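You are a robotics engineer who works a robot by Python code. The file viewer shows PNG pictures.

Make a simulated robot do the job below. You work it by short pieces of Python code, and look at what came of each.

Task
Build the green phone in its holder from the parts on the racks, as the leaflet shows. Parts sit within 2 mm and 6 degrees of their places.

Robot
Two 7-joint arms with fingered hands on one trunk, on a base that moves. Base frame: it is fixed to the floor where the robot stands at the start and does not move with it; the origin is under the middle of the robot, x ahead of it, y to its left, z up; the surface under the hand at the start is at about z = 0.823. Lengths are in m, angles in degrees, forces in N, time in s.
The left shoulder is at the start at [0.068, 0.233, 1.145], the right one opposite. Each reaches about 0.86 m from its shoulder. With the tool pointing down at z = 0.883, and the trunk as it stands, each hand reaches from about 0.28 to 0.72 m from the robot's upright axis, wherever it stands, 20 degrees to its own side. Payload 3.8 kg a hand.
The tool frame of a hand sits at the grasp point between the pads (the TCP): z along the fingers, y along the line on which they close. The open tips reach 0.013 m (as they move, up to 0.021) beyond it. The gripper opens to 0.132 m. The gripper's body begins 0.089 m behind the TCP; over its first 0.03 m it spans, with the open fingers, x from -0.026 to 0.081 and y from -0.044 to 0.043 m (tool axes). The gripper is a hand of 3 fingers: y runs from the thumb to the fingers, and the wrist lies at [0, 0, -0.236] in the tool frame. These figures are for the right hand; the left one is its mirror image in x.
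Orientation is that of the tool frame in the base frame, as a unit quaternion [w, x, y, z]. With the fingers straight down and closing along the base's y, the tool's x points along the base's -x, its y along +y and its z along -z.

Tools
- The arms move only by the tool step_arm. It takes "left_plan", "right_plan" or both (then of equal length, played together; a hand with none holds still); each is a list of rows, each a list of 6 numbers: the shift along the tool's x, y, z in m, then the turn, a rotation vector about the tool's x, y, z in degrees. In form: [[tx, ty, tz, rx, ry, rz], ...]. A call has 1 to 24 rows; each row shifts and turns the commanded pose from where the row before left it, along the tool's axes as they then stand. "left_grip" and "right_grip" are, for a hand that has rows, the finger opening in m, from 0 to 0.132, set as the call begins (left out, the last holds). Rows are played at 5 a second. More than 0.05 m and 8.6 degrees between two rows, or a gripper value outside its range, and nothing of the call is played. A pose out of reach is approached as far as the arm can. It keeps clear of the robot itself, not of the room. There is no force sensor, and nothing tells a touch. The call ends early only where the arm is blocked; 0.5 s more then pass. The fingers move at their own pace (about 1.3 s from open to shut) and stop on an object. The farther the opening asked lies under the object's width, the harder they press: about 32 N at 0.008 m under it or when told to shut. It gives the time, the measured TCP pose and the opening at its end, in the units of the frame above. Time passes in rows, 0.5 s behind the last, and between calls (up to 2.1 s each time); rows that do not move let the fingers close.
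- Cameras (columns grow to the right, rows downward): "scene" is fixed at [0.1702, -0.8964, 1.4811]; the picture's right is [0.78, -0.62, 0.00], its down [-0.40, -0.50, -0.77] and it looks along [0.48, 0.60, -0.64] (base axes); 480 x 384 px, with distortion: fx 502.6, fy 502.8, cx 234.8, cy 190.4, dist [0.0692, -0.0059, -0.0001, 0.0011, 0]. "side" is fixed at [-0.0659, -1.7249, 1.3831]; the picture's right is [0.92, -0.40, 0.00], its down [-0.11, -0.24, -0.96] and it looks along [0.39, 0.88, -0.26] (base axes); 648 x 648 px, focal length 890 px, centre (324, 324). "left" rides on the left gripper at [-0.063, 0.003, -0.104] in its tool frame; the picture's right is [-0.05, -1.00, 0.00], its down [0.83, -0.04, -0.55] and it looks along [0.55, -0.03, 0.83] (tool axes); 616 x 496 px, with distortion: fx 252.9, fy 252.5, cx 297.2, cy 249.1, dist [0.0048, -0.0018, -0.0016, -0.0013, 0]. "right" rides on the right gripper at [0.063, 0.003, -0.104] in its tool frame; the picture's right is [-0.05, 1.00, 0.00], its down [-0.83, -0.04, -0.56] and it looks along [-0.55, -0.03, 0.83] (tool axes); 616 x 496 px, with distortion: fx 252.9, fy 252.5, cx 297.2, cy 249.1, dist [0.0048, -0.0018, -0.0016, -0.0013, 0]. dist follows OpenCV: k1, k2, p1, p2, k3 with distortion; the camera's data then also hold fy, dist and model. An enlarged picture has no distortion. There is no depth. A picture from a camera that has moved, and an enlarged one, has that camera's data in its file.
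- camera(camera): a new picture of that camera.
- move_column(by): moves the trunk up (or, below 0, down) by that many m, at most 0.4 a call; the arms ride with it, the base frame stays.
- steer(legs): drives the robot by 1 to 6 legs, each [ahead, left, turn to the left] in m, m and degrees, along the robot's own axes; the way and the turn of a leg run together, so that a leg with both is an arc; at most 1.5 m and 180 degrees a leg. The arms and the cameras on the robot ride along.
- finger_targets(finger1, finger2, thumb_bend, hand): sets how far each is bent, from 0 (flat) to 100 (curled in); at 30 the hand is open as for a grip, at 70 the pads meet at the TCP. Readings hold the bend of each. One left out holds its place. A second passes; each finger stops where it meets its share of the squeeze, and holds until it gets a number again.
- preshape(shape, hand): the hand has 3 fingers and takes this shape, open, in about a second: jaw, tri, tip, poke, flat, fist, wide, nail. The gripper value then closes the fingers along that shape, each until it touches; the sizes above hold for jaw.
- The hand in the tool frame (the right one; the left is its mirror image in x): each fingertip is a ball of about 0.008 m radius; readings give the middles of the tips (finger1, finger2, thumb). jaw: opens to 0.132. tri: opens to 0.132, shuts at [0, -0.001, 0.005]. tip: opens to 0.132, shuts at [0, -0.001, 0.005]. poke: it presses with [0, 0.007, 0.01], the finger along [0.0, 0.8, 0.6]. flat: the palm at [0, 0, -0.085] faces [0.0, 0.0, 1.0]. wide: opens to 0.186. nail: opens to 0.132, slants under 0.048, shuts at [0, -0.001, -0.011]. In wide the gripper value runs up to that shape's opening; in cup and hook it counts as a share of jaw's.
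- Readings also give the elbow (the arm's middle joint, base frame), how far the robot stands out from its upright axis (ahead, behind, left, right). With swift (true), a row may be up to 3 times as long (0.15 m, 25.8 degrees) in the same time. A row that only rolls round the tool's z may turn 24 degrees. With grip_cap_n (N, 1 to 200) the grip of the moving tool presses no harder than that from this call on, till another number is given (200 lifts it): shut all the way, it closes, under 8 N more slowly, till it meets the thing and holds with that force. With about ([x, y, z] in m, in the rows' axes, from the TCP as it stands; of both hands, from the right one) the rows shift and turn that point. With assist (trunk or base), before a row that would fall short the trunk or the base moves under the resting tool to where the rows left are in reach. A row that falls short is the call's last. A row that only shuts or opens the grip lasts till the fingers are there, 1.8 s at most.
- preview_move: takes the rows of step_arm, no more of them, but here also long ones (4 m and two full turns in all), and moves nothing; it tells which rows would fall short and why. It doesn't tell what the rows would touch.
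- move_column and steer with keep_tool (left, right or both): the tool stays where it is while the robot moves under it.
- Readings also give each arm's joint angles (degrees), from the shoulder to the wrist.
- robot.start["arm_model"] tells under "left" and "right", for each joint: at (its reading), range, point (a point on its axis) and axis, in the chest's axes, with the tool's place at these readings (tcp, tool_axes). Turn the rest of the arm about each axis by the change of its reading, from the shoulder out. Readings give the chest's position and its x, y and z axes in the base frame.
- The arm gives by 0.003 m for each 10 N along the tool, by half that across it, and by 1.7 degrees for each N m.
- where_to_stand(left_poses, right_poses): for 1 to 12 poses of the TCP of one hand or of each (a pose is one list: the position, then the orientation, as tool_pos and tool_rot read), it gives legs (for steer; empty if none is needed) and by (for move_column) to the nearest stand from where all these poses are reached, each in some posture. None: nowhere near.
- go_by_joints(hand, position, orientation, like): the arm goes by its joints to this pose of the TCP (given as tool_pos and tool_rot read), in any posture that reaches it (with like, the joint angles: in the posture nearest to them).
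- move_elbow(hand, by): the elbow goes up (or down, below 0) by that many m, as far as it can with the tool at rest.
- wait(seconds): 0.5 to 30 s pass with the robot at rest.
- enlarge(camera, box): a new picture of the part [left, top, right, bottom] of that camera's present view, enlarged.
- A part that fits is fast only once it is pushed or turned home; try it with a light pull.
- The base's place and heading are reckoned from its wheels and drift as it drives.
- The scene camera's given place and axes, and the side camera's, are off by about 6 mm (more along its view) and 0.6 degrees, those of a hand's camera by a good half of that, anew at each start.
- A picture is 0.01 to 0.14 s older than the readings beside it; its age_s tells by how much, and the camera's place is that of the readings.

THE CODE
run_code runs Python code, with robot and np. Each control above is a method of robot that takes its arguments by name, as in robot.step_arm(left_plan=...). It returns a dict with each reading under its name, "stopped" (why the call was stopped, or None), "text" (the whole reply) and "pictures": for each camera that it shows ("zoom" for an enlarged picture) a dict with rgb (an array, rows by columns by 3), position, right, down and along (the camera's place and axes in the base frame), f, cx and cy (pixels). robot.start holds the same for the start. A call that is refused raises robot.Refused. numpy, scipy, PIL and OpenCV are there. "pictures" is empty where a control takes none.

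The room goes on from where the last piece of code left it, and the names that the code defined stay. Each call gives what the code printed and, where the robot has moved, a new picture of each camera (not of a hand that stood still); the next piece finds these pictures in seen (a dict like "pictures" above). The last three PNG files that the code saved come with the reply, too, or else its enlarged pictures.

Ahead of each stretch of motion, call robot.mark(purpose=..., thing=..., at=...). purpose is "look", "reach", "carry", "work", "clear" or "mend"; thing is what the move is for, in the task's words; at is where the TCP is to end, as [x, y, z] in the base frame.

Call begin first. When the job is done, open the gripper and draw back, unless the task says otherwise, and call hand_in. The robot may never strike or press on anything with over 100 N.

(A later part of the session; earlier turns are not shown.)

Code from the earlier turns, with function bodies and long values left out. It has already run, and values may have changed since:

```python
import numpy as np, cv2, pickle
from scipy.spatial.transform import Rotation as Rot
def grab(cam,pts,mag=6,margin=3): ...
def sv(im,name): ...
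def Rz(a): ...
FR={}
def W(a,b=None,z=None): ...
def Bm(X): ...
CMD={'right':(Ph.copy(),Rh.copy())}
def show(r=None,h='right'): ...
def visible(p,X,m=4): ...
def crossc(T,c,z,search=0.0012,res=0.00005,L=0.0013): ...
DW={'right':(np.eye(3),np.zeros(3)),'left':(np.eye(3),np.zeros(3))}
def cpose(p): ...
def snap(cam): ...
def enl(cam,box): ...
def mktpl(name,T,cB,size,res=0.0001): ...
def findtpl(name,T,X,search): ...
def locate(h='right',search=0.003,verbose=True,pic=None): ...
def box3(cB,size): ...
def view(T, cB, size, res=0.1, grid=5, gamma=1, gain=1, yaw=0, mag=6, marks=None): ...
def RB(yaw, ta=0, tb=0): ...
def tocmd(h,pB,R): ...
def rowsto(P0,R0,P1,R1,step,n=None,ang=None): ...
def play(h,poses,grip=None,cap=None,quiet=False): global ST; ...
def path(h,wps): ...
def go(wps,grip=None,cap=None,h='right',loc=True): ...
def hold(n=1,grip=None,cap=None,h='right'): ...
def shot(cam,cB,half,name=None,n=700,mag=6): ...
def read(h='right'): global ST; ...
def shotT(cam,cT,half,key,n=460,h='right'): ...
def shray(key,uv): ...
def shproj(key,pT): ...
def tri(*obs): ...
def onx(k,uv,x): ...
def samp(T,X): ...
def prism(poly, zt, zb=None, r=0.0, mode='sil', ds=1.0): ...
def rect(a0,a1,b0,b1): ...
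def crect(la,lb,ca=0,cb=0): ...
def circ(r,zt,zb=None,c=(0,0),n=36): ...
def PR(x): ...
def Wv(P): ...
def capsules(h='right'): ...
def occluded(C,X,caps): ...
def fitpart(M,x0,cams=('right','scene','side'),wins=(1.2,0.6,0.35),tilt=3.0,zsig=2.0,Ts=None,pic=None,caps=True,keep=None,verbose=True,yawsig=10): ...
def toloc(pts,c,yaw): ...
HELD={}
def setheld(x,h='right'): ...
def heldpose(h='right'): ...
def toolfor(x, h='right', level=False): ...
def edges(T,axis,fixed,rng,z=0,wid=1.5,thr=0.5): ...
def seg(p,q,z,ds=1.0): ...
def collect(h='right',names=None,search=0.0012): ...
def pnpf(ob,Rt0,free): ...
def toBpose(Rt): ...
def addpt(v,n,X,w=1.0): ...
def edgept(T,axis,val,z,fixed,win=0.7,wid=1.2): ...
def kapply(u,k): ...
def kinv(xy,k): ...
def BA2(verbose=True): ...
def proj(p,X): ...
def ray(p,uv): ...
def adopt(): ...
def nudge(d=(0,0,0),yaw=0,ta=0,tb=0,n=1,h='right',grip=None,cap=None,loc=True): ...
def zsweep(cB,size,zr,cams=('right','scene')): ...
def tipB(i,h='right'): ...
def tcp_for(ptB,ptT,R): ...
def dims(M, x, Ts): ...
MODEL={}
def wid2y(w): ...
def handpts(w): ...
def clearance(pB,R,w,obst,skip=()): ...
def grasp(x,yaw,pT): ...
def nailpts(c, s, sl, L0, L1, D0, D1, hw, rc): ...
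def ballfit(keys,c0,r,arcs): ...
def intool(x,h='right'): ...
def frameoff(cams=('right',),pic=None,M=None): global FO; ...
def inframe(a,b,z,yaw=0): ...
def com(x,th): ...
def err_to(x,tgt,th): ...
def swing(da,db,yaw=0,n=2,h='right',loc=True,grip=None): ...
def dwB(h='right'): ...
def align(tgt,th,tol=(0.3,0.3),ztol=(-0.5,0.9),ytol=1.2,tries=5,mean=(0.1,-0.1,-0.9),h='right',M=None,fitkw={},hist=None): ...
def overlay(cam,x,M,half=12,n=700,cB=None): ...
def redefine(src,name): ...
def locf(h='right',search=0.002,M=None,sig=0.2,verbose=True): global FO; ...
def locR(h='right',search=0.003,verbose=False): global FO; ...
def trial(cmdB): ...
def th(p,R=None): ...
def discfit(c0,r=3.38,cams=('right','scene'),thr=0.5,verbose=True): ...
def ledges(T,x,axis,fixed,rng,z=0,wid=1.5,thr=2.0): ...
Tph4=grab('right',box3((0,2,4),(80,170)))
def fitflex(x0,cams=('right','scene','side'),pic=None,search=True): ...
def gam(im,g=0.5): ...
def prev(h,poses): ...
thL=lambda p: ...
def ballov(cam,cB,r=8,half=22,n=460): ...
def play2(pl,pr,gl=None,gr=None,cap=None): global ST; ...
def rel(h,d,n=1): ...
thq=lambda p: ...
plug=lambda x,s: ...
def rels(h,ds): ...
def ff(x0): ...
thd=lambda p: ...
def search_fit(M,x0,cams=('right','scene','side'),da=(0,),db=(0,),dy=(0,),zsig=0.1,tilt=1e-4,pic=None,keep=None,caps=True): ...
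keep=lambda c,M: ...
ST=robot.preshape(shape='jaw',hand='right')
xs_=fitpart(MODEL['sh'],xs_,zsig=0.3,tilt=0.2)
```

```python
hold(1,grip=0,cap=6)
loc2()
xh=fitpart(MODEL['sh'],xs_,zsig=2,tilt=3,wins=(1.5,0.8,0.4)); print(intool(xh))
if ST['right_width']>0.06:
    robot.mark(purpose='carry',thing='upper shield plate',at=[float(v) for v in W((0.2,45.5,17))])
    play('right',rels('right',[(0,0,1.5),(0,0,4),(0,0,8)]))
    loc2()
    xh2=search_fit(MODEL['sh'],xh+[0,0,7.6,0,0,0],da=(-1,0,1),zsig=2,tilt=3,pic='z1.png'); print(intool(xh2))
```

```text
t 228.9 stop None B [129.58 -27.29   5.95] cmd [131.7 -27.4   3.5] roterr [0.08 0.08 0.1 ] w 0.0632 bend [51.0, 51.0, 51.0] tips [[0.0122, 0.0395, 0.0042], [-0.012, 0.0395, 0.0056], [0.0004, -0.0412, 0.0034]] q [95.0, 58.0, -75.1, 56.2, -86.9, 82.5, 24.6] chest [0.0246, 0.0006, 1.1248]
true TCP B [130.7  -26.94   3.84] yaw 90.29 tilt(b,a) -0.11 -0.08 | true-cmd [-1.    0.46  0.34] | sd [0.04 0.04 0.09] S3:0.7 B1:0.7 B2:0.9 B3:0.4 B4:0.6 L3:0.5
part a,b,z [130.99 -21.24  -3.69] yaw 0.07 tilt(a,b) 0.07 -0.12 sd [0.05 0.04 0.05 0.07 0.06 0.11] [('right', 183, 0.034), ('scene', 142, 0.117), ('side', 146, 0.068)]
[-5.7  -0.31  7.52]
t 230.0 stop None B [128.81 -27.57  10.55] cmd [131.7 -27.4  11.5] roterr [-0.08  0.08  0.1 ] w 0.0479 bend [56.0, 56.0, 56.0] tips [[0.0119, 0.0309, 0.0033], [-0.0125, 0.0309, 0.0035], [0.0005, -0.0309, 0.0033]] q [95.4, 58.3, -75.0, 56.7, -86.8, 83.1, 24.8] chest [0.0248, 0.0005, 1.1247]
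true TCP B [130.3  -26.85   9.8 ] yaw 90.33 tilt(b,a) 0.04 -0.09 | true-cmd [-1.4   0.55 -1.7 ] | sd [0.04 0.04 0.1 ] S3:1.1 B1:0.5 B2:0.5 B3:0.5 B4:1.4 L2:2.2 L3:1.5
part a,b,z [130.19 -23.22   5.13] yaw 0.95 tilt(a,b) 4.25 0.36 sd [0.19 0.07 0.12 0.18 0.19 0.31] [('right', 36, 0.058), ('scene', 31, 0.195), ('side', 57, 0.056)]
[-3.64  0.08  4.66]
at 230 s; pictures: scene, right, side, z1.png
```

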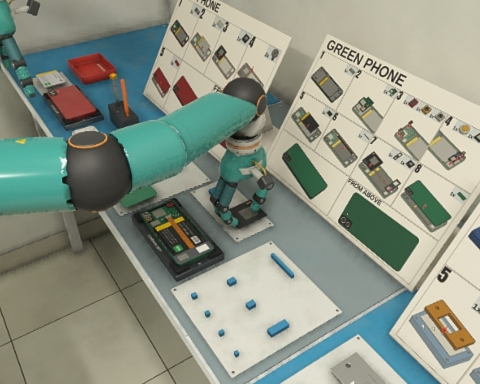

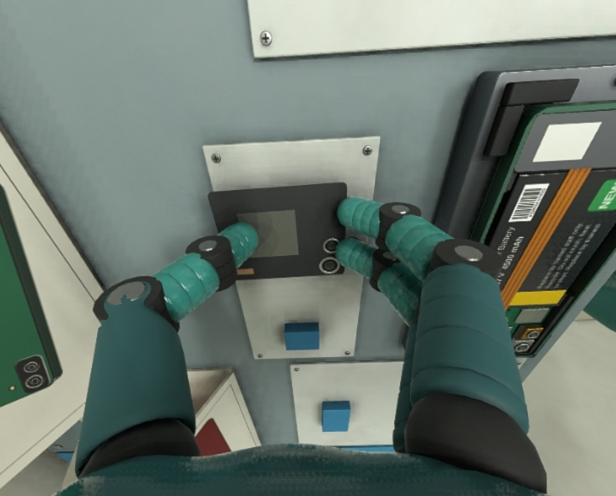

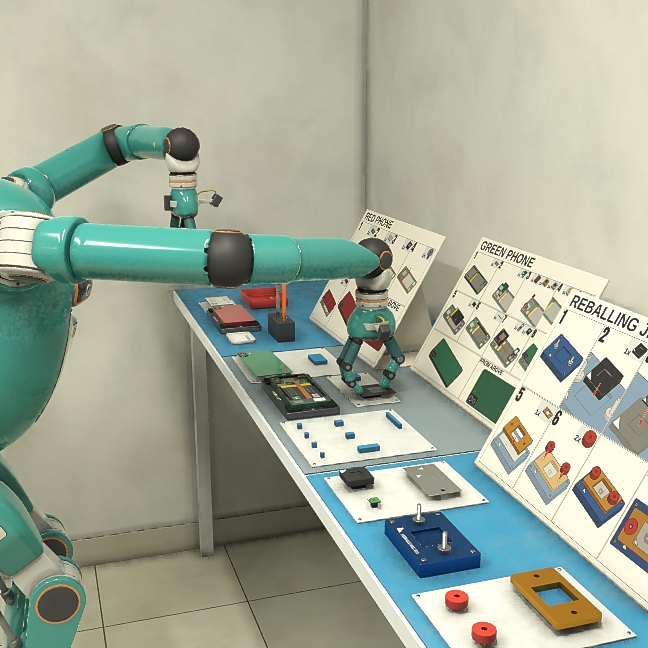

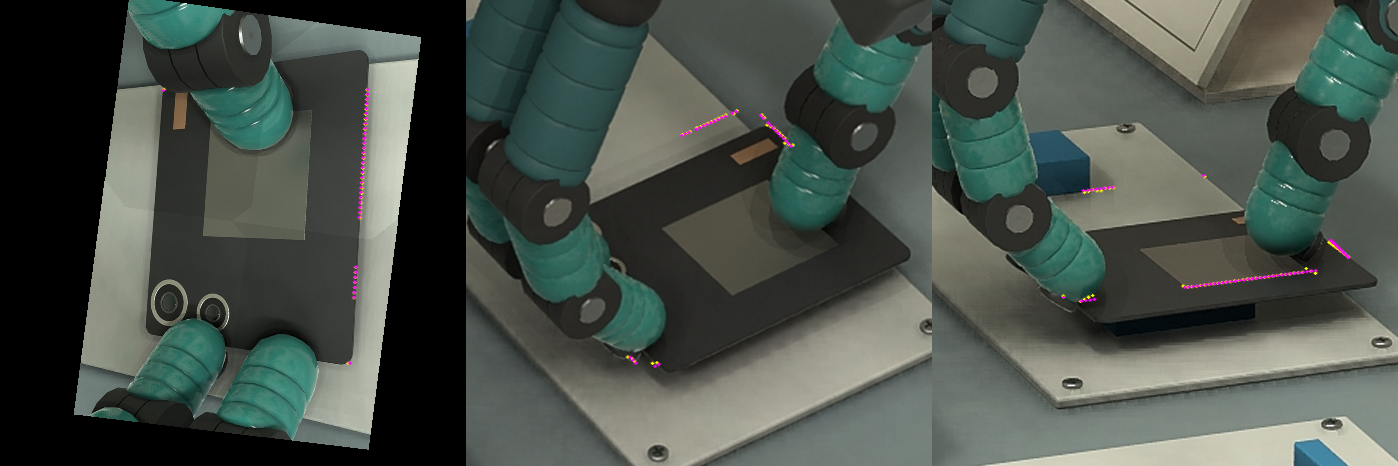

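```python
r=robot.camera(camera='right'); print({k:r[k] for k in ('right_width','right_fingertips','t') if k in r})
loc2()
xs_=search_fit(MODEL['sh'],[139,-21.3,-3.6,0,0,0],da=(-4,-2,0,2,4,6),db=(-1.5,1.5),dy=(-2,2),zsig=0.5,tilt=2,pic='z1.png',caps=False)
sv(np.hstack([gam(shot('side',(105,-32,-3),20)),gam(shot('side',(160,-27,-3),24))]),'z2.png')
```

```text
{}
true TCP B [130.3  -26.85   9.8 ] yaw 90.33 tilt(b,a) 0.04 -0.09 | true-cmd [-1.4   0.55 -1.7 ] | sd [0.04 0.04 0.1 ] S3:1.1 B1:0.5 B2:0.5 B3:0.5 B4:1.5 L2:2.2 L3:1.5
part a,b,z [137.6  -20.81  -3.61] yaw 1.49 tilt(a,b) 0.04 -0.09 sd [0.06 0.03 0.05 0.08 0.06 0.11] [('right', 173, 0.031), ('scene', 180, 0.149), ('side', 197, 0.112)]
at 230 s; pictures: z1.png, z2.png
```

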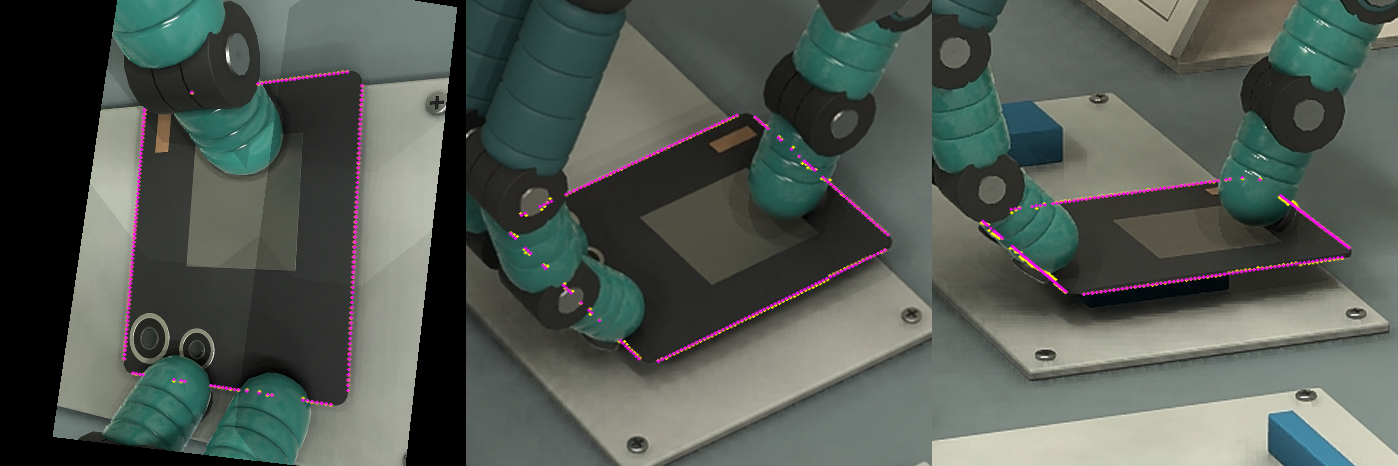

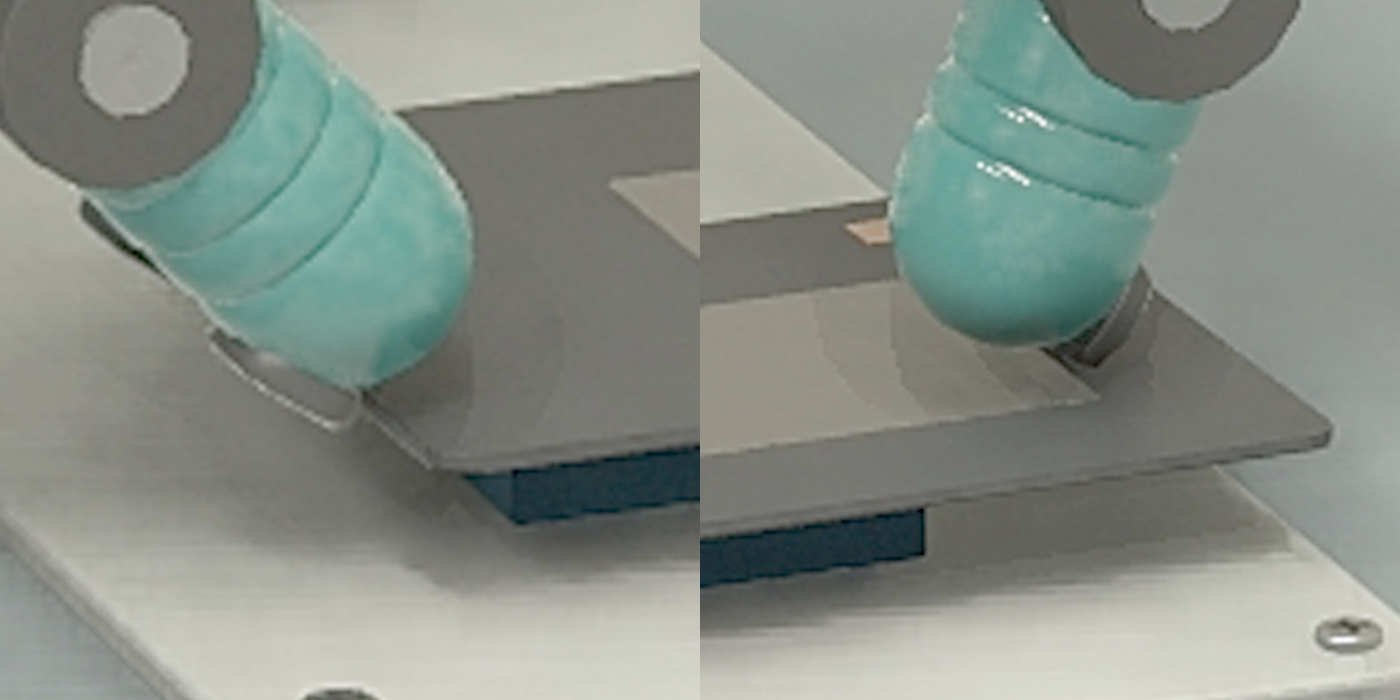

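```python
DW['right']=(np.eye(3),Rz(FR['yaw'])@np.array([-1.5,0.3,-0.9])/1000)
Rs=RB(91.4,0,1.7)
robot.mark(purpose='mend',thing='upper shield plate',at=[float(v) for v in W((137.6,-26.3,-0.5))])
go([((130.5,-26.9,12.5),RB(90.3),3),((132,-26.8,13.5),RB(90.6,0,0.5),3),((137.3,-26.3,13),Rs,3)],grip=0.077,cap=200,loc=False)
loc2()
xs_=search_fit(MODEL['sh'],xs_,da=(-1.5,0,1.5),zsig=0.3,tilt=0.3,pic='z1.png'); print(intool(xs_), [np.round(tipB(i),1) for i in range(3)])
```

```text
t 231.5 stop None B [135.62 -26.37  14.05] cmd [138.8 -26.6  13.9] roterr [-0.    0.03  0.11] w 0.0787 bend [47.0, 47.0, 46.0] tips [[0.0116, 0.0461, 0.0061], [-0.0121, 0.0466, 0.0061], [-0.0004, -0.0477, 0.0036]] q [96.7, 55.0, -75.1, 49.6, -86.2, 85.6, 20.2] chest [0.0249, 0.0006, 1.1247]
true TCP B [137.35 -26.39  12.93] yaw 91.31 tilt(b,a) 1.71 -0.21 | true-cmd [-1.45  0.21 -0.97] | sd [0.06 0.04 0.1 ] S3:0.9 B1:0.8 B2:0.8 B3:0.5 B4:0.7 L3:0.2
part a,b,z [139.06 -20.88  -3.58] yaw 1.07 tilt(a,b) -0.00 -0.31 sd [0.04 0.03 0.04 0.06 0.06 0.09] [('right', 226, 0.054), ('scene', 165, 0.109), ('side', 190, 0.073)]
[-5.52 -2.33 16.43] [array([ 91.4, -39.1,   8.2]), array([ 90.3, -15.4,   8.2]), array([184.9, -24.9,   7.9])]
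at 231 s; pictures: scene, right, side, z1.png
```

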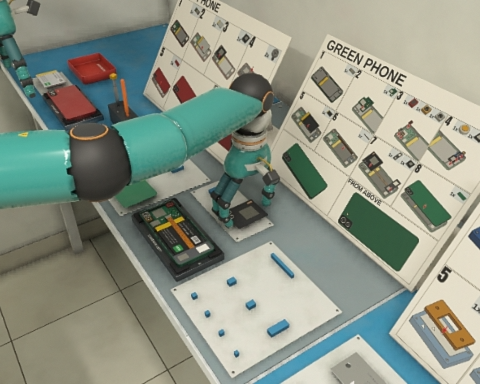

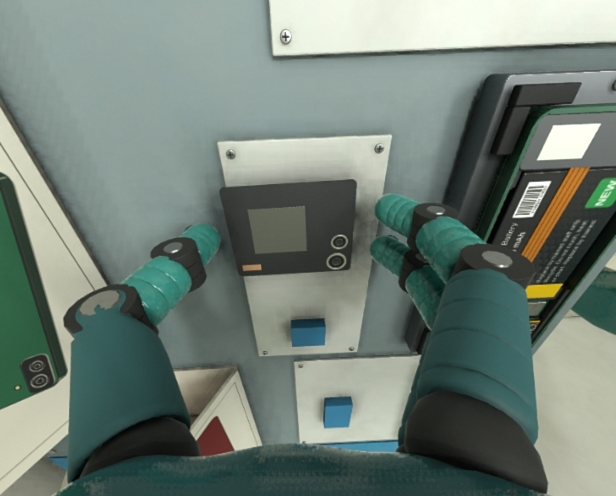

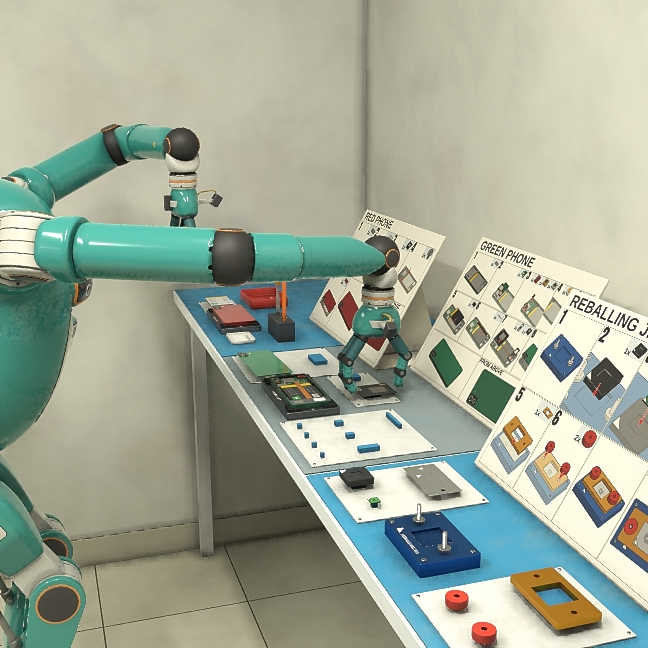

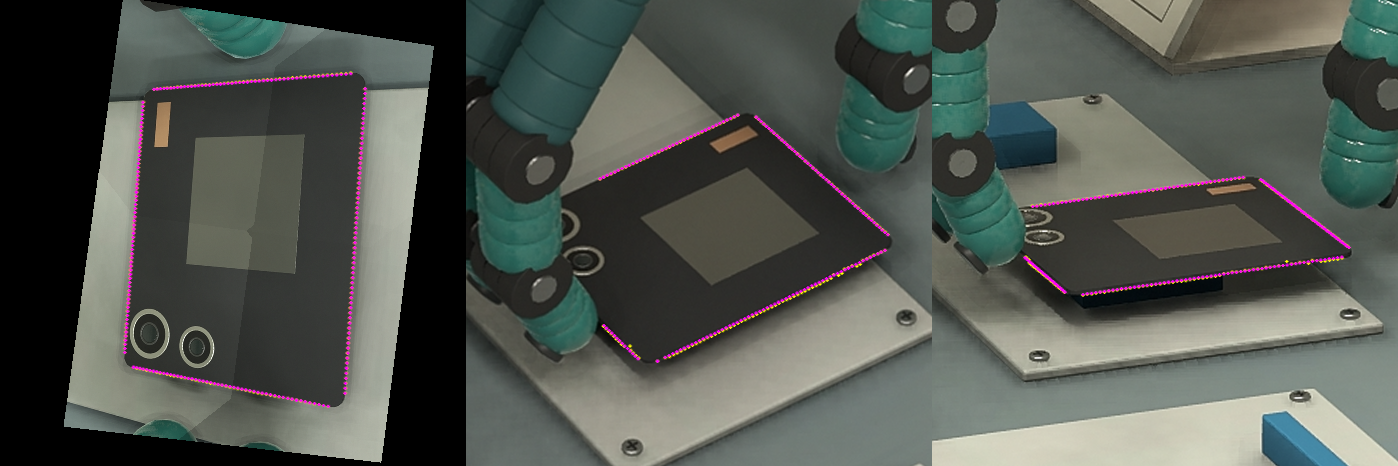

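```python
P,R=CMD['right']; Rb=Rz(FR['yaw']); R1=Rb@Rot.from_rotvec([0,0.5,-0.2],degrees=True).as_matrix()@Rb.T@R
play('right',[(P+Rb@(np.array(d)/1000.),R1) for d in [(1.5,0,-3),(1.7,0,-7),(1.7,0,-10.5),(1.7,0,-12.3),(1.7,0,-13.4)]])
loc2()
xs_=fitpart(MODEL['sh'],xs_,zsig=0.3,tilt=0.3); print(intool(xs_), [np.round(tipB(i),1) for i in range(3)])
sv(np.hstack([gam(shot('side',(100,-38,-3),16)),gam(shot('side',(178,-25,-3),16))]),'z2.png')
```

```text
t 232.8 stop None B [ 1.3818e+02 -2.5900e+01 -5.0000e-02] cmd [140.5 -26.6   0.5] roterr [ 0.08 -0.19  0.07] w 0.0787 bend [47.0, 47.0, 46.0] tips [[0.0116, 0.0461, 0.0061], [-0.0121, 0.0466, 0.0061], [-0.0004, -0.0477, 0.0036]] q [95.8, 53.2, -75.2, 46.6, -86.1, 84.7, 18.6] chest [0.0248, 0.0005, 1.1247]
true TCP B [139.62 -26.22  -1.  ] yaw 91.32 tilt(b,a) 2.13 0.06 | true-cmd [-0.88  0.38 -1.5 ] | sd [0.04 0.04 0.09] S3:1.1 B1:0.7 B2:1.1 B3:0.5 B4:0.5 L3:0.5
part a,b,z [139.14 -20.98  -3.43] yaw 1.25 tilt(a,b) -0.13 0.04 sd [0.03 0.03 0.05 0.06 0.06 0.1 ] [('right', 226, 0.041), ('scene', 159, 0.107), ('side', 174, 0.046)]
[-5.25  0.27  2.45] [array([ 93.6, -38.9,  -5.4]), array([ 92.6, -15.2,  -5.3]), array([187.1, -24.7,  -6.4])]
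at 233 s; pictures: scene, right, side, z2.png
```

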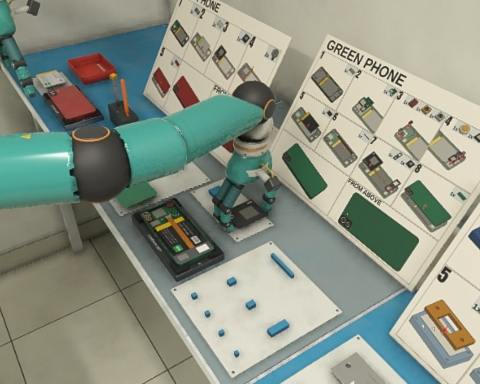

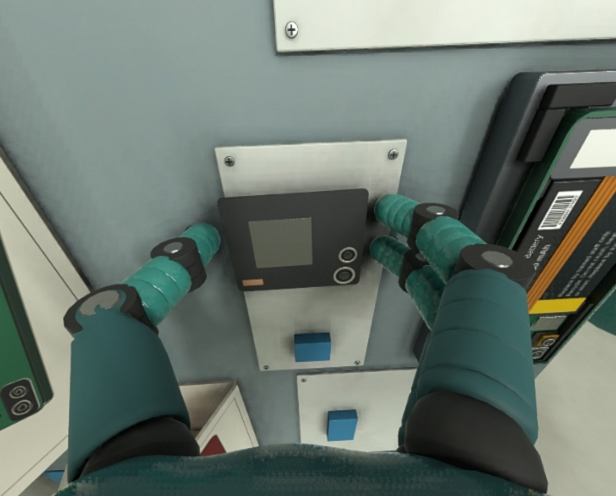

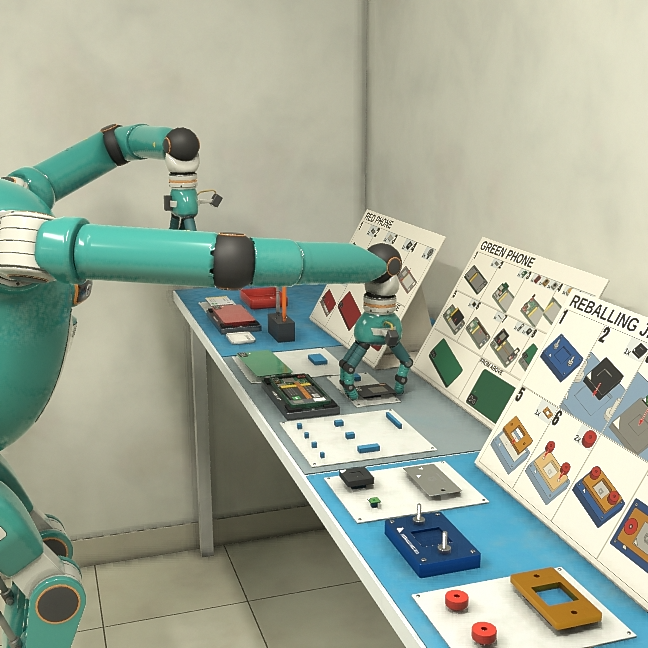

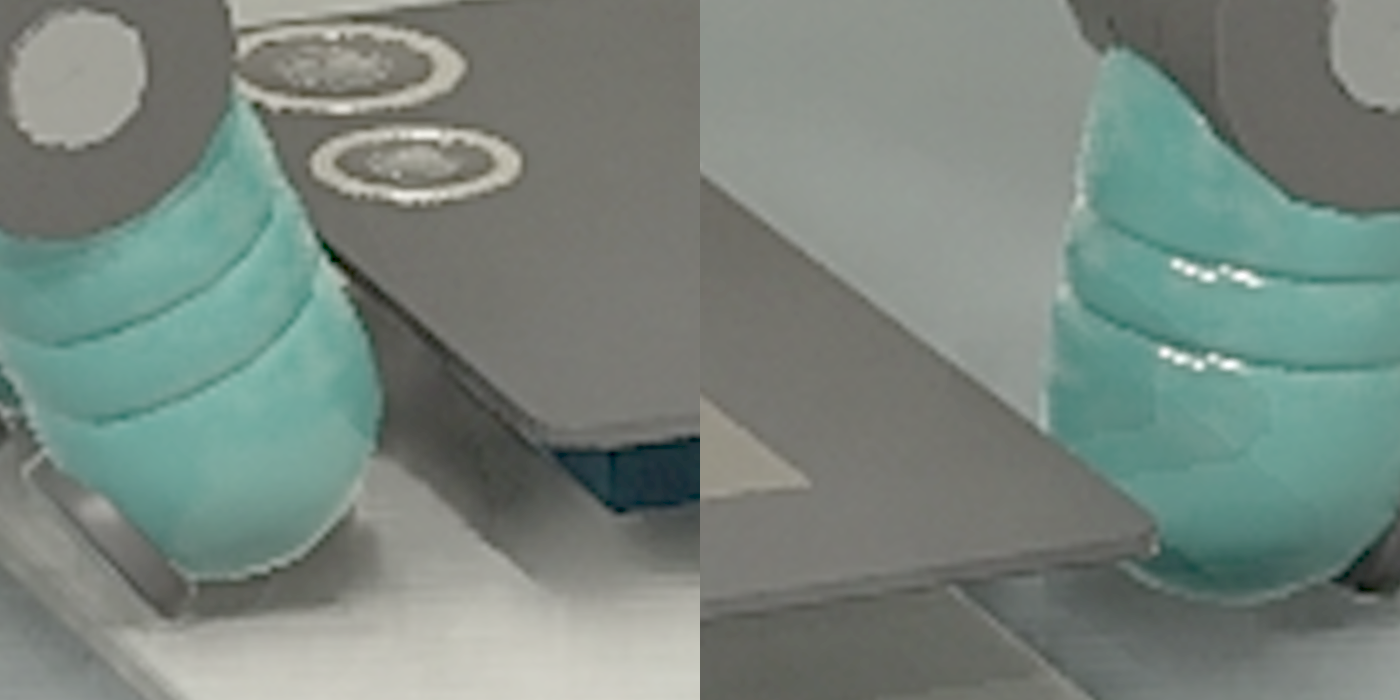

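```python
hold(1,grip=0,cap=4)
loc2()
xh=fitpart(MODEL['sh'],xs_,zsig=2,tilt=3,wins=(1.5,0.8,0.4)); print(intool(xh), [np.round(tipB(i),1) for i in range(3)])
sv(np.hstack([gam(shot('side',(100,-38,-3),16)),gam(shot('side',(178,-25,-3),16))]),'z2.png')
```

```text
t 234.1 stop None B [ 1.3817e+02 -2.5800e+01 -5.0000e-02] cmd [140.5 -26.6   0.5] roterr [ 0.08 -0.19  0.07] w 0.0649 bend [50.0, 50.0, 50.0] tips [[0.0119, 0.0403, 0.0055], [-0.0121, 0.0398, 0.0044], [-0.0003, -0.0415, 0.0048]] q [95.9, 53.2, -75.2, 46.5, -86.1, 84.8, 18.5] chest [0.0247, 0.0005, 1.1247]
true TCP B [139.58 -26.18  -1.01] yaw 91.32 tilt(b,a) 2.17 0.05 | true-cmd [-0.92  0.42 -1.51] | sd [0.04 0.04 0.09] S3:1.0 B1:0.7 B2:1.2 B3:0.4 B4:0.6 L3:0.5
part a,b,z [139.8  -20.79  -2.5 ] yaw 0.95 tilt(a,b) -0.26 -1.60 sd [0.05 0.04 0.06 0.08 0.07 0.11] [('right', 178, 0.027), ('scene', 132, 0.144), ('side', 140, 0.062)]
[-5.38 -0.4   1.49] [array([ 99.4, -39. ,  -5. ]), array([ 99.4, -15. ,  -3.9]), array([180.9, -24.9,  -7.4])]
at 234 s; pictures: scene, right, side, z2.png
```

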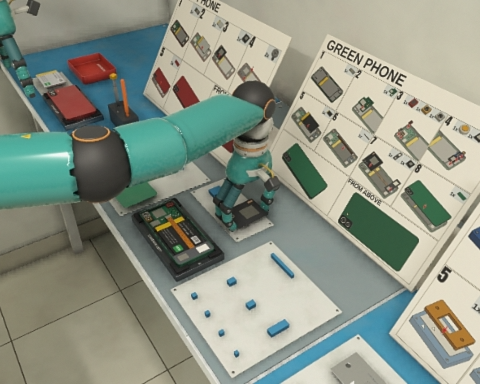

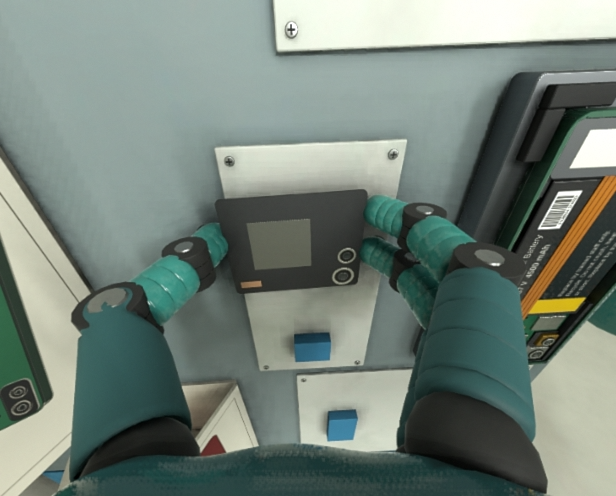

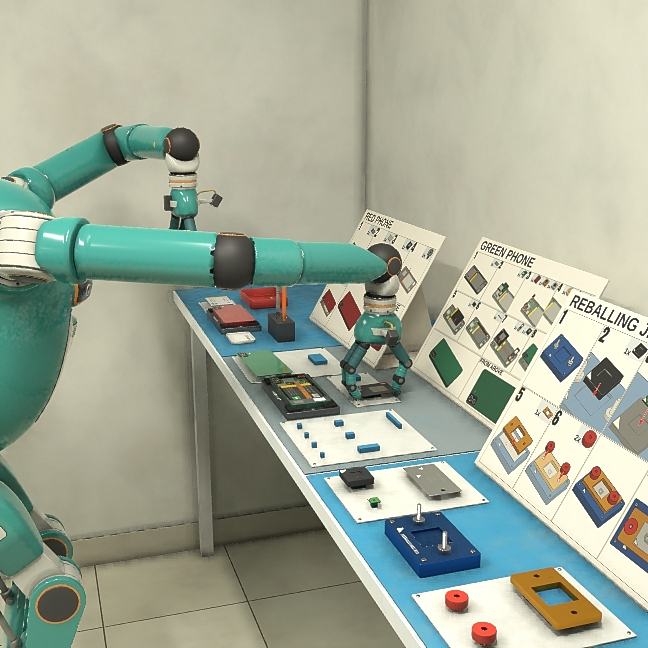

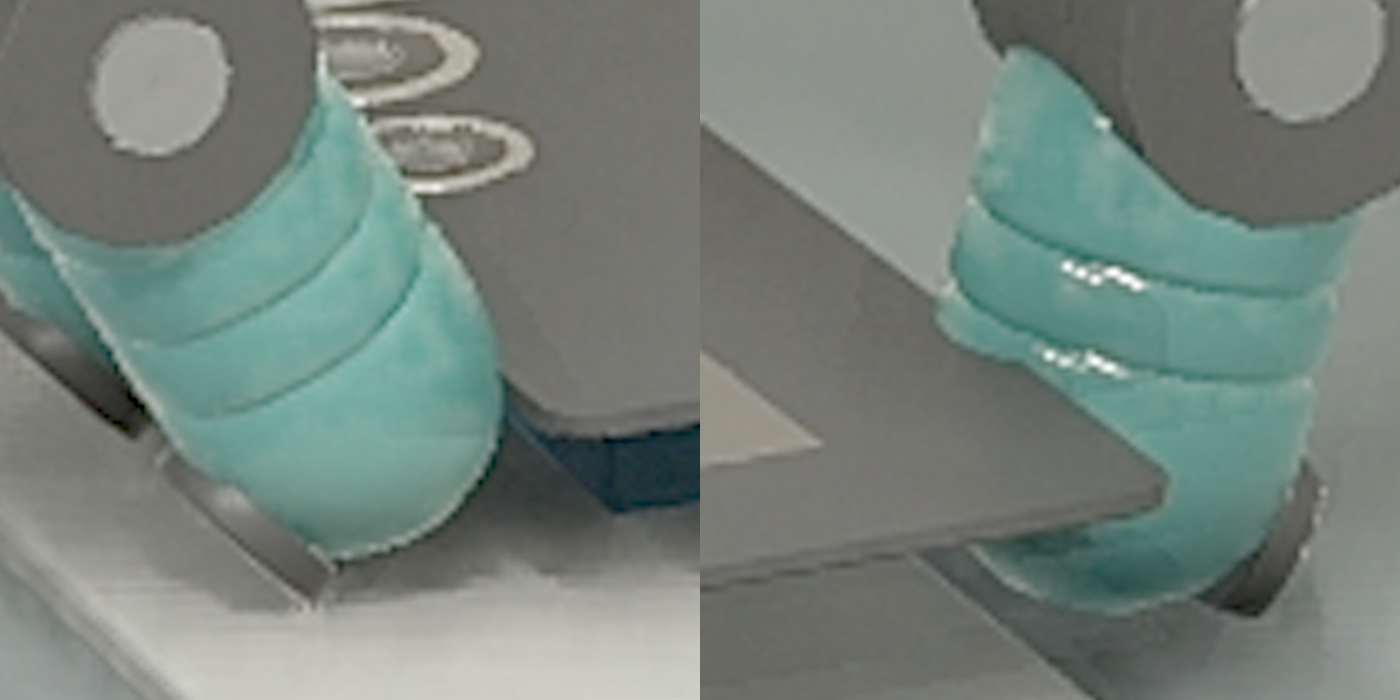

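```python
setheld(xh)
robot.mark(purpose='carry',thing='upper shield plate',at=[float(v) for v in W((0.2,46,17))])
play('right',rels('right',[(0,0,2),(0,0,6)]))
loc2()
hp=heldpose(); print(np.round(hp,2))
xh2=search_fit(MODEL['sh'],hp,da=(0,),zsig=2,tilt=3,pic='z1.png'); print(intool(xh2), [np.round(tipB(i),1) for i in range(3)])
sv(np.hstack([gam(shot('side',(100,-38,3),16)),gam(shot('side',(178,-25,3),16))]),'z2.png')
```

```text
in hand [-5.38 -0.4   1.49]
t 234.9 stop None B [139.09 -26.91   5.95] cmd [140.5 -26.6   6.5] roterr [ 0.08 -0.19  0.07] w 0.0648 bend [50.0, 51.0, 50.0] tips [[0.0119, 0.0403, 0.0055], [-0.0121, 0.0398, 0.0044], [-0.0003, -0.0415, 0.0048]] q [96.3, 53.4, -75.1, 46.8, -86.0, 85.3, 18.7] chest [0.0248, 0.0005, 1.1247]
true TCP B [139.72 -25.73   4.59] yaw 91.30 tilt(b,a) 2.15 0.07 | true-cmd [-0.78  0.87 -1.91] | sd [0.04 0.04 0.09] S3:0.8 B1:0.9 B2:0.9 B3:0.3 B4:0.6 L3:0.6
[139.94 -20.34   3.1    0.94  -0.25  -1.62]
part a,b,z [139.95 -20.32   3.09] yaw 0.97 tilt(a,b) -0.20 -1.76 sd [0.04 0.04 0.05 0.07 0.06 0.11] [('right', 183, 0.026), ('scene', 133, 0.133), ('side', 141, 0.067)]
[-5.4  -0.41  1.49] [array([ 99.5, -38.5,   0.6]), array([ 99.5, -14.5,   1.7]), array([181. , -24.5,  -1.8])]
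at 235 s; pictures: scene, right, side, z1.png, z2.png
```

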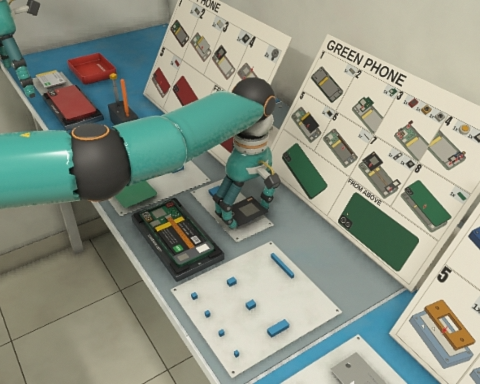

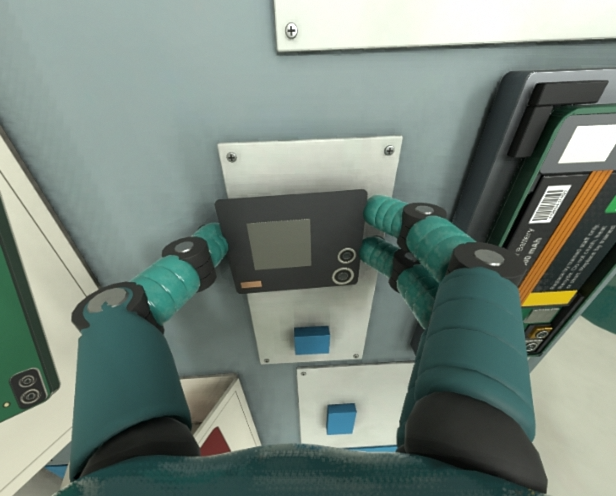

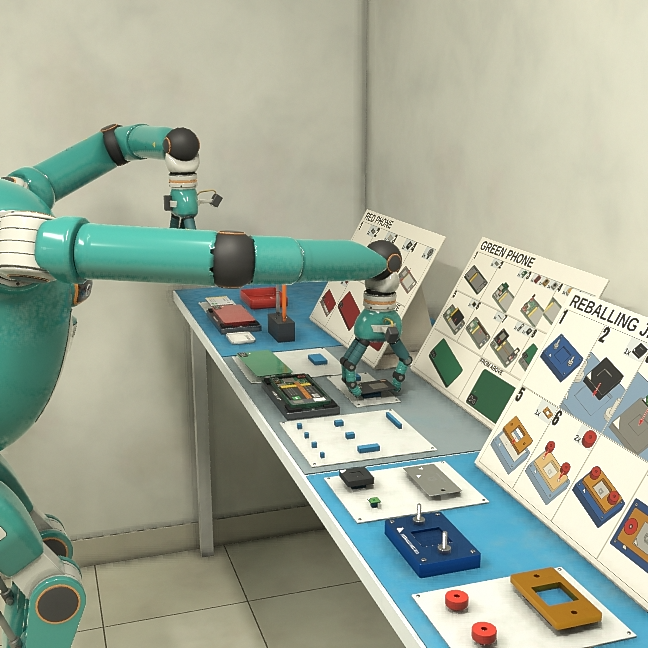

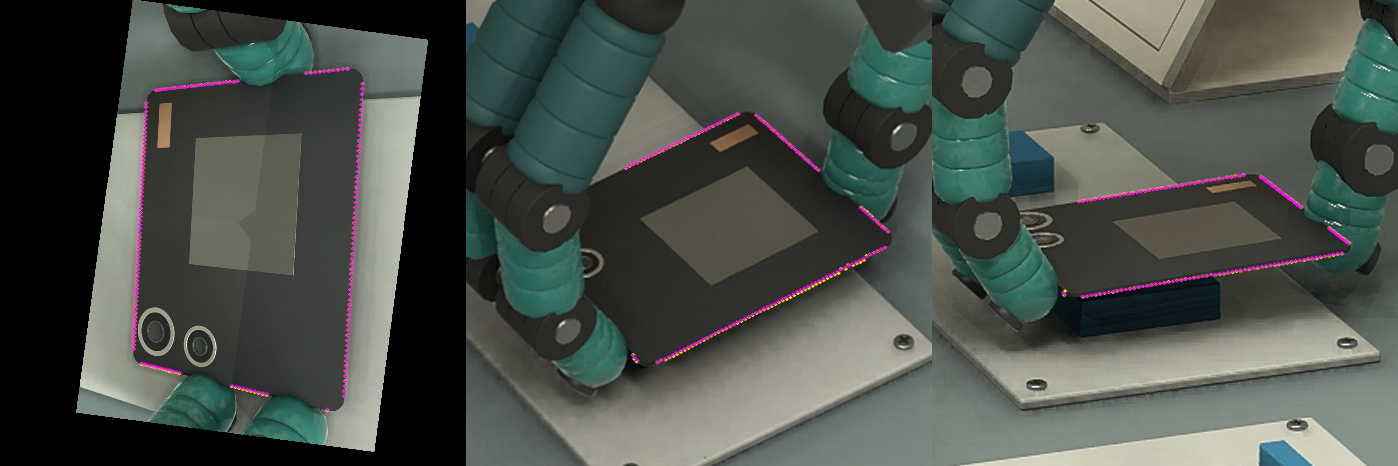

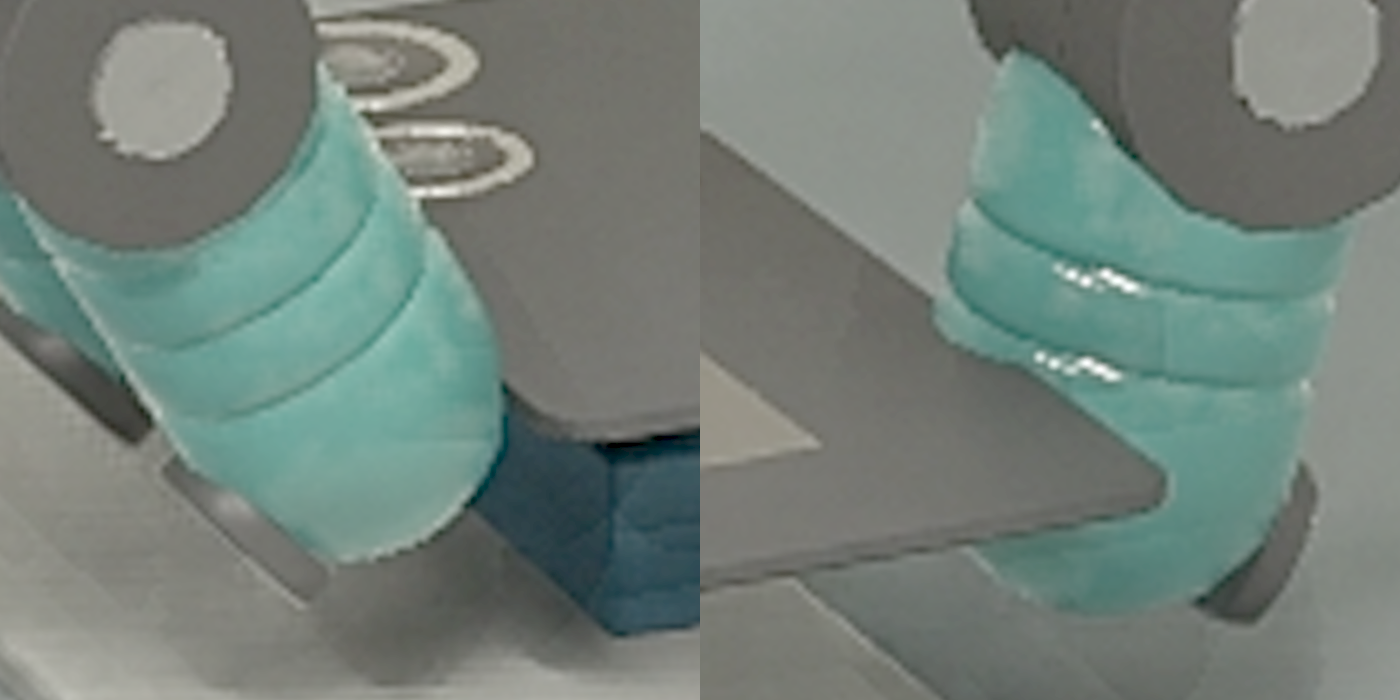

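```python
setheld(xh2)
Rc_=RB(91.30-0.97+0.15,0,2.15)
tgtS=np.array([0.1,51.3,22.5])
pT=Bm(Wv(tgtS)-Rc_@HELD['right'][0]); print(pT)
DW['right']=(np.eye(3),Rz(FR['yaw'])@np.array([-1.4,0.6,-1.2])/1000)
robot.mark(purpose='carry',thing='upper shield plate',at=[float(v) for v in W(pT-[0,0,3])])
go([((136,-23,16),Rc_,12),((112,-10,32),Rc_,32),((22,36,33),Rc_,34),((pT[0]+3,pT[1]-1.5,29),Rc_,22),(pT,Rc_,6)],loc=False)
loc2(pic='z3.png')
hp=heldpose(); print(np.round(hp,2))
xh=fitpart(MODEL['sh'],hp,zsig=0.7,tilt=0.7,pic='z1.png'); print(intool(xh), [np.round(tipB(i),1) for i in range(3)])
```

```text
in hand [-5.4  -0.41  1.49]
[-0.21079339 45.89368881 24.00546515]
t 236.8 stop None B [-0.15 46.95 24.65] cmd [ 1.19 45.29 25.21] roterr [ 0.11 -0.13  0.08] w 0.0647 bend [50.0, 51.0, 50.0] tips [[0.0119, 0.0403, 0.0055], [-0.0121, 0.0398, 0.0044], [-0.0003, -0.0415, 0.0048]] q [95.8, 70.6, -75.8, 98.3, -85.7, 82.6, 54.4] chest [0.0265, 0.0005, 1.1218]
true TCP B [ 0.79 46.57 24.63] yaw 90.49 tilt(b,a) 2.11 0.07 | true-cmd [-0.4   1.28 -0.57] | sd [0.08 0.04 0.14] B4:1.2 L2:0.7 C1:0.4 C2:0.5 T1:0.3 T2:0.8
[ 1.1  51.98 23.13  0.15 -0.25 -1.8 ]
part a,b,z [ 1.16 51.89 23.36] yaw 0.21 tilt(a,b) -0.15 -1.88 sd [0.04 0.04 0.06 0.07 0.06 0.12] [('right', 183, 0.028), ('scene', 146, 0.123), ('side', 145, 0.073)]
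[-5.32 -0.46  1.27] [array([-39.6,  34.3,  20.6]), array([-39.3,  58.3,  21.7]), array([42.1, 47.2, 18.3])]
at 237 s; pictures: scene, right, side, z3.png, z1.png
```

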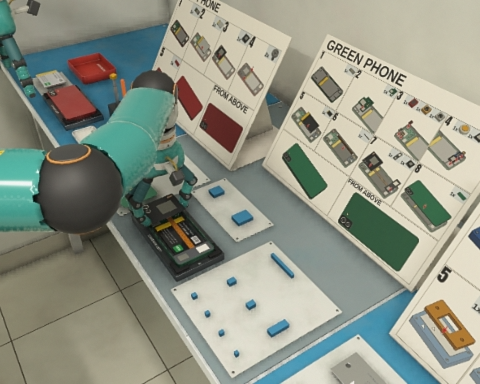

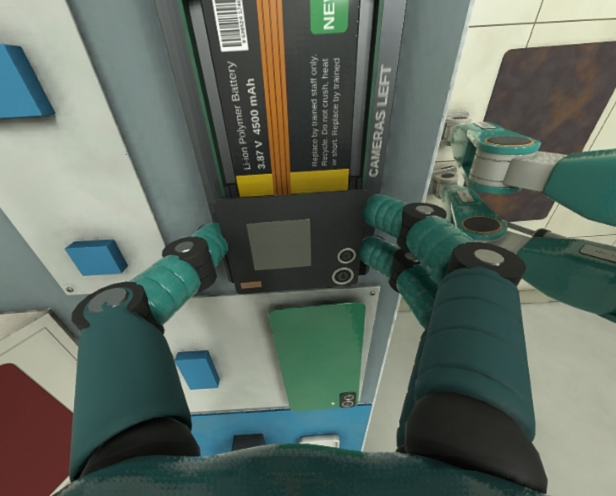

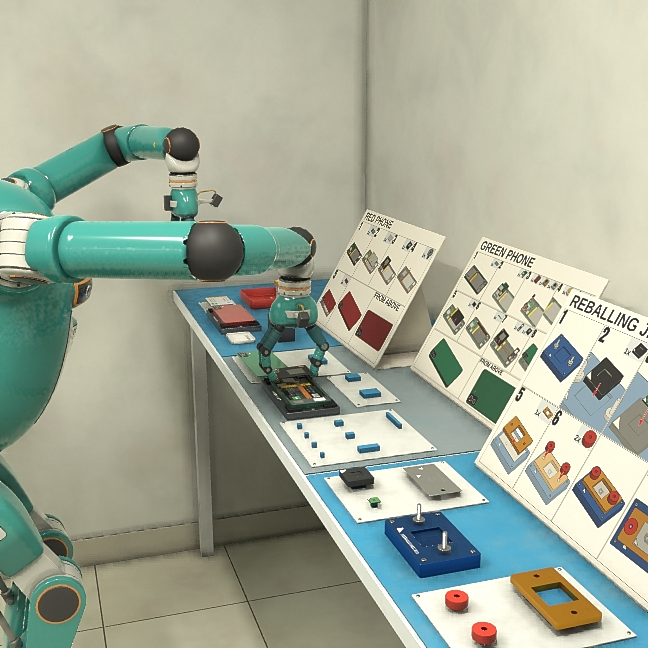

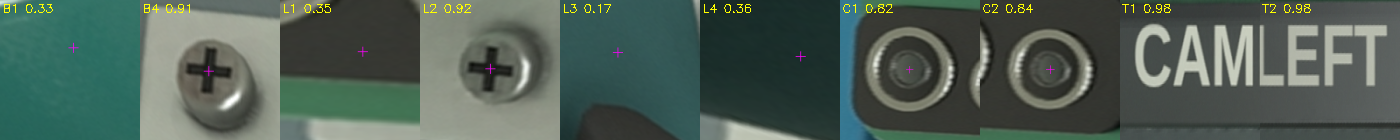

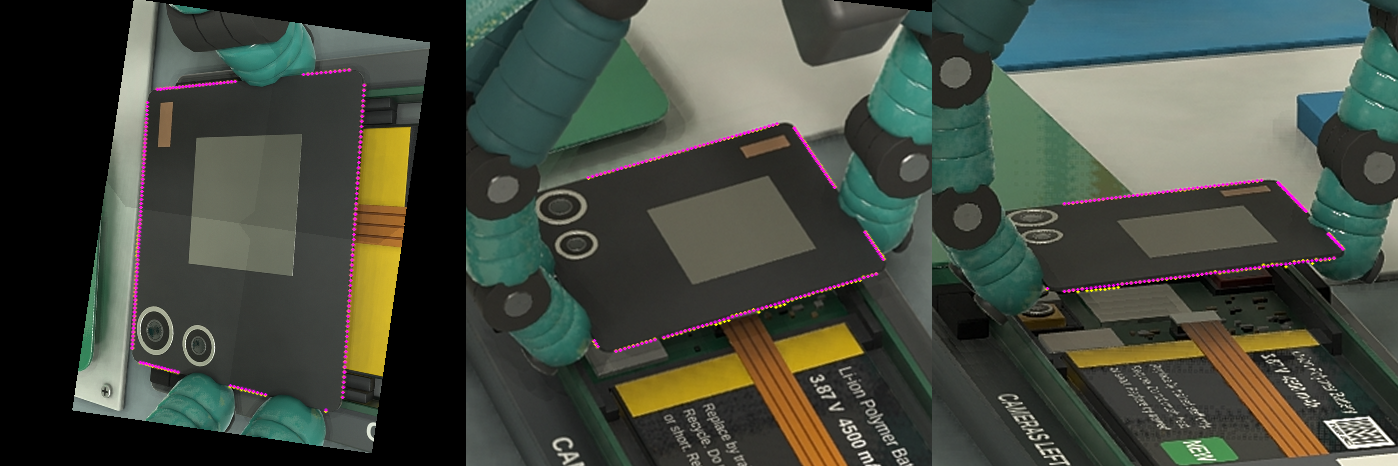

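```python
setheld(xh)
def wallmid(T,b,wid=3):
    out=[]
    for sg in (1,-1):
        s=np.arange(33.6,35.6,0.02)*sg; o=np.linspace(-wid,wid,15); G=np.zeros((len(s),15,3)); G[...,0]=s[:,None]; G[...,1]=b+o[None]; G[...,2]=7.07
        col=np.sqrt(np.maximum(samp(T,Wv(G)),0)*255).mean(1); g=np.nan_to_num(np.linalg.norm(np.gradient(col,axis=0),axis=1)); out.append(s[g.argmax()])
    return round(float(np.mean(out)),2),round(float(out[0]-out[1]),2)
T=grab('right',box3((0,0,7),(84,90)))
print([(b,wallmid(T,b)) for b in (-35,-20,-5,10,22)])
for b in (-30,20): print(b,'far wall',edges(T,0,b,(33.5,37.5),z=7.07,thr=2),'| near wall',edges(T,0,b,(-37.5,-33.5),z=7.07,thr=2))
for nm,TT in (('now',T),('ph4',Tph4)):
    print(nm,np.round(Bm(cpose(TT[0])[1]),1))
    for a in (-33.3,33.3): print('  ledge end',edges(TT,1,a,(20,27),z=5.9,wid=0.6,thr=1.5))
    print('  end wall',edges(TT,1,10,(78,85),z=7.07,wid=3,thr=1.5))
Tsc=grab('scene',box3((0,78,7),(84,20))); Tsd=grab('side',box3((0,78,7),(84,20)))
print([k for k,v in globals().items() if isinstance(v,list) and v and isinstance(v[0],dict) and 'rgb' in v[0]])
sv(view(T,(0,15,7.07),(84,50),res=0.08,grid=5,gamma=0.6),'z1.png')
```

```text
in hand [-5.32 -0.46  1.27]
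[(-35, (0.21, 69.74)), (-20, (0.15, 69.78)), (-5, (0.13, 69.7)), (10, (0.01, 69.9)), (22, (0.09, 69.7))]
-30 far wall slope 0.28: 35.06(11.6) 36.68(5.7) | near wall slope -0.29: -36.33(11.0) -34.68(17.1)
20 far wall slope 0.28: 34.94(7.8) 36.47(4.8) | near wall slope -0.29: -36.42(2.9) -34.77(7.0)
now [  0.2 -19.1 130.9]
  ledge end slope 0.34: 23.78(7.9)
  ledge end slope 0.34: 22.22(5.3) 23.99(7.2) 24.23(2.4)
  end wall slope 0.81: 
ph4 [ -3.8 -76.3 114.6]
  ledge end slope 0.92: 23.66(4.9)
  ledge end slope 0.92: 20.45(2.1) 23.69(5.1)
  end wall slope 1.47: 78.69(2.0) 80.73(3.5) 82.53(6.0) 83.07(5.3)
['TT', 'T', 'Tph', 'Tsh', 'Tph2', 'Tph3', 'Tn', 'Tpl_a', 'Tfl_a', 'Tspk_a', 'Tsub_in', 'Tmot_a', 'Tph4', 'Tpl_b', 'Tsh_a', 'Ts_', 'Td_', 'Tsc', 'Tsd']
at 237 s; pictures: z1.png
```

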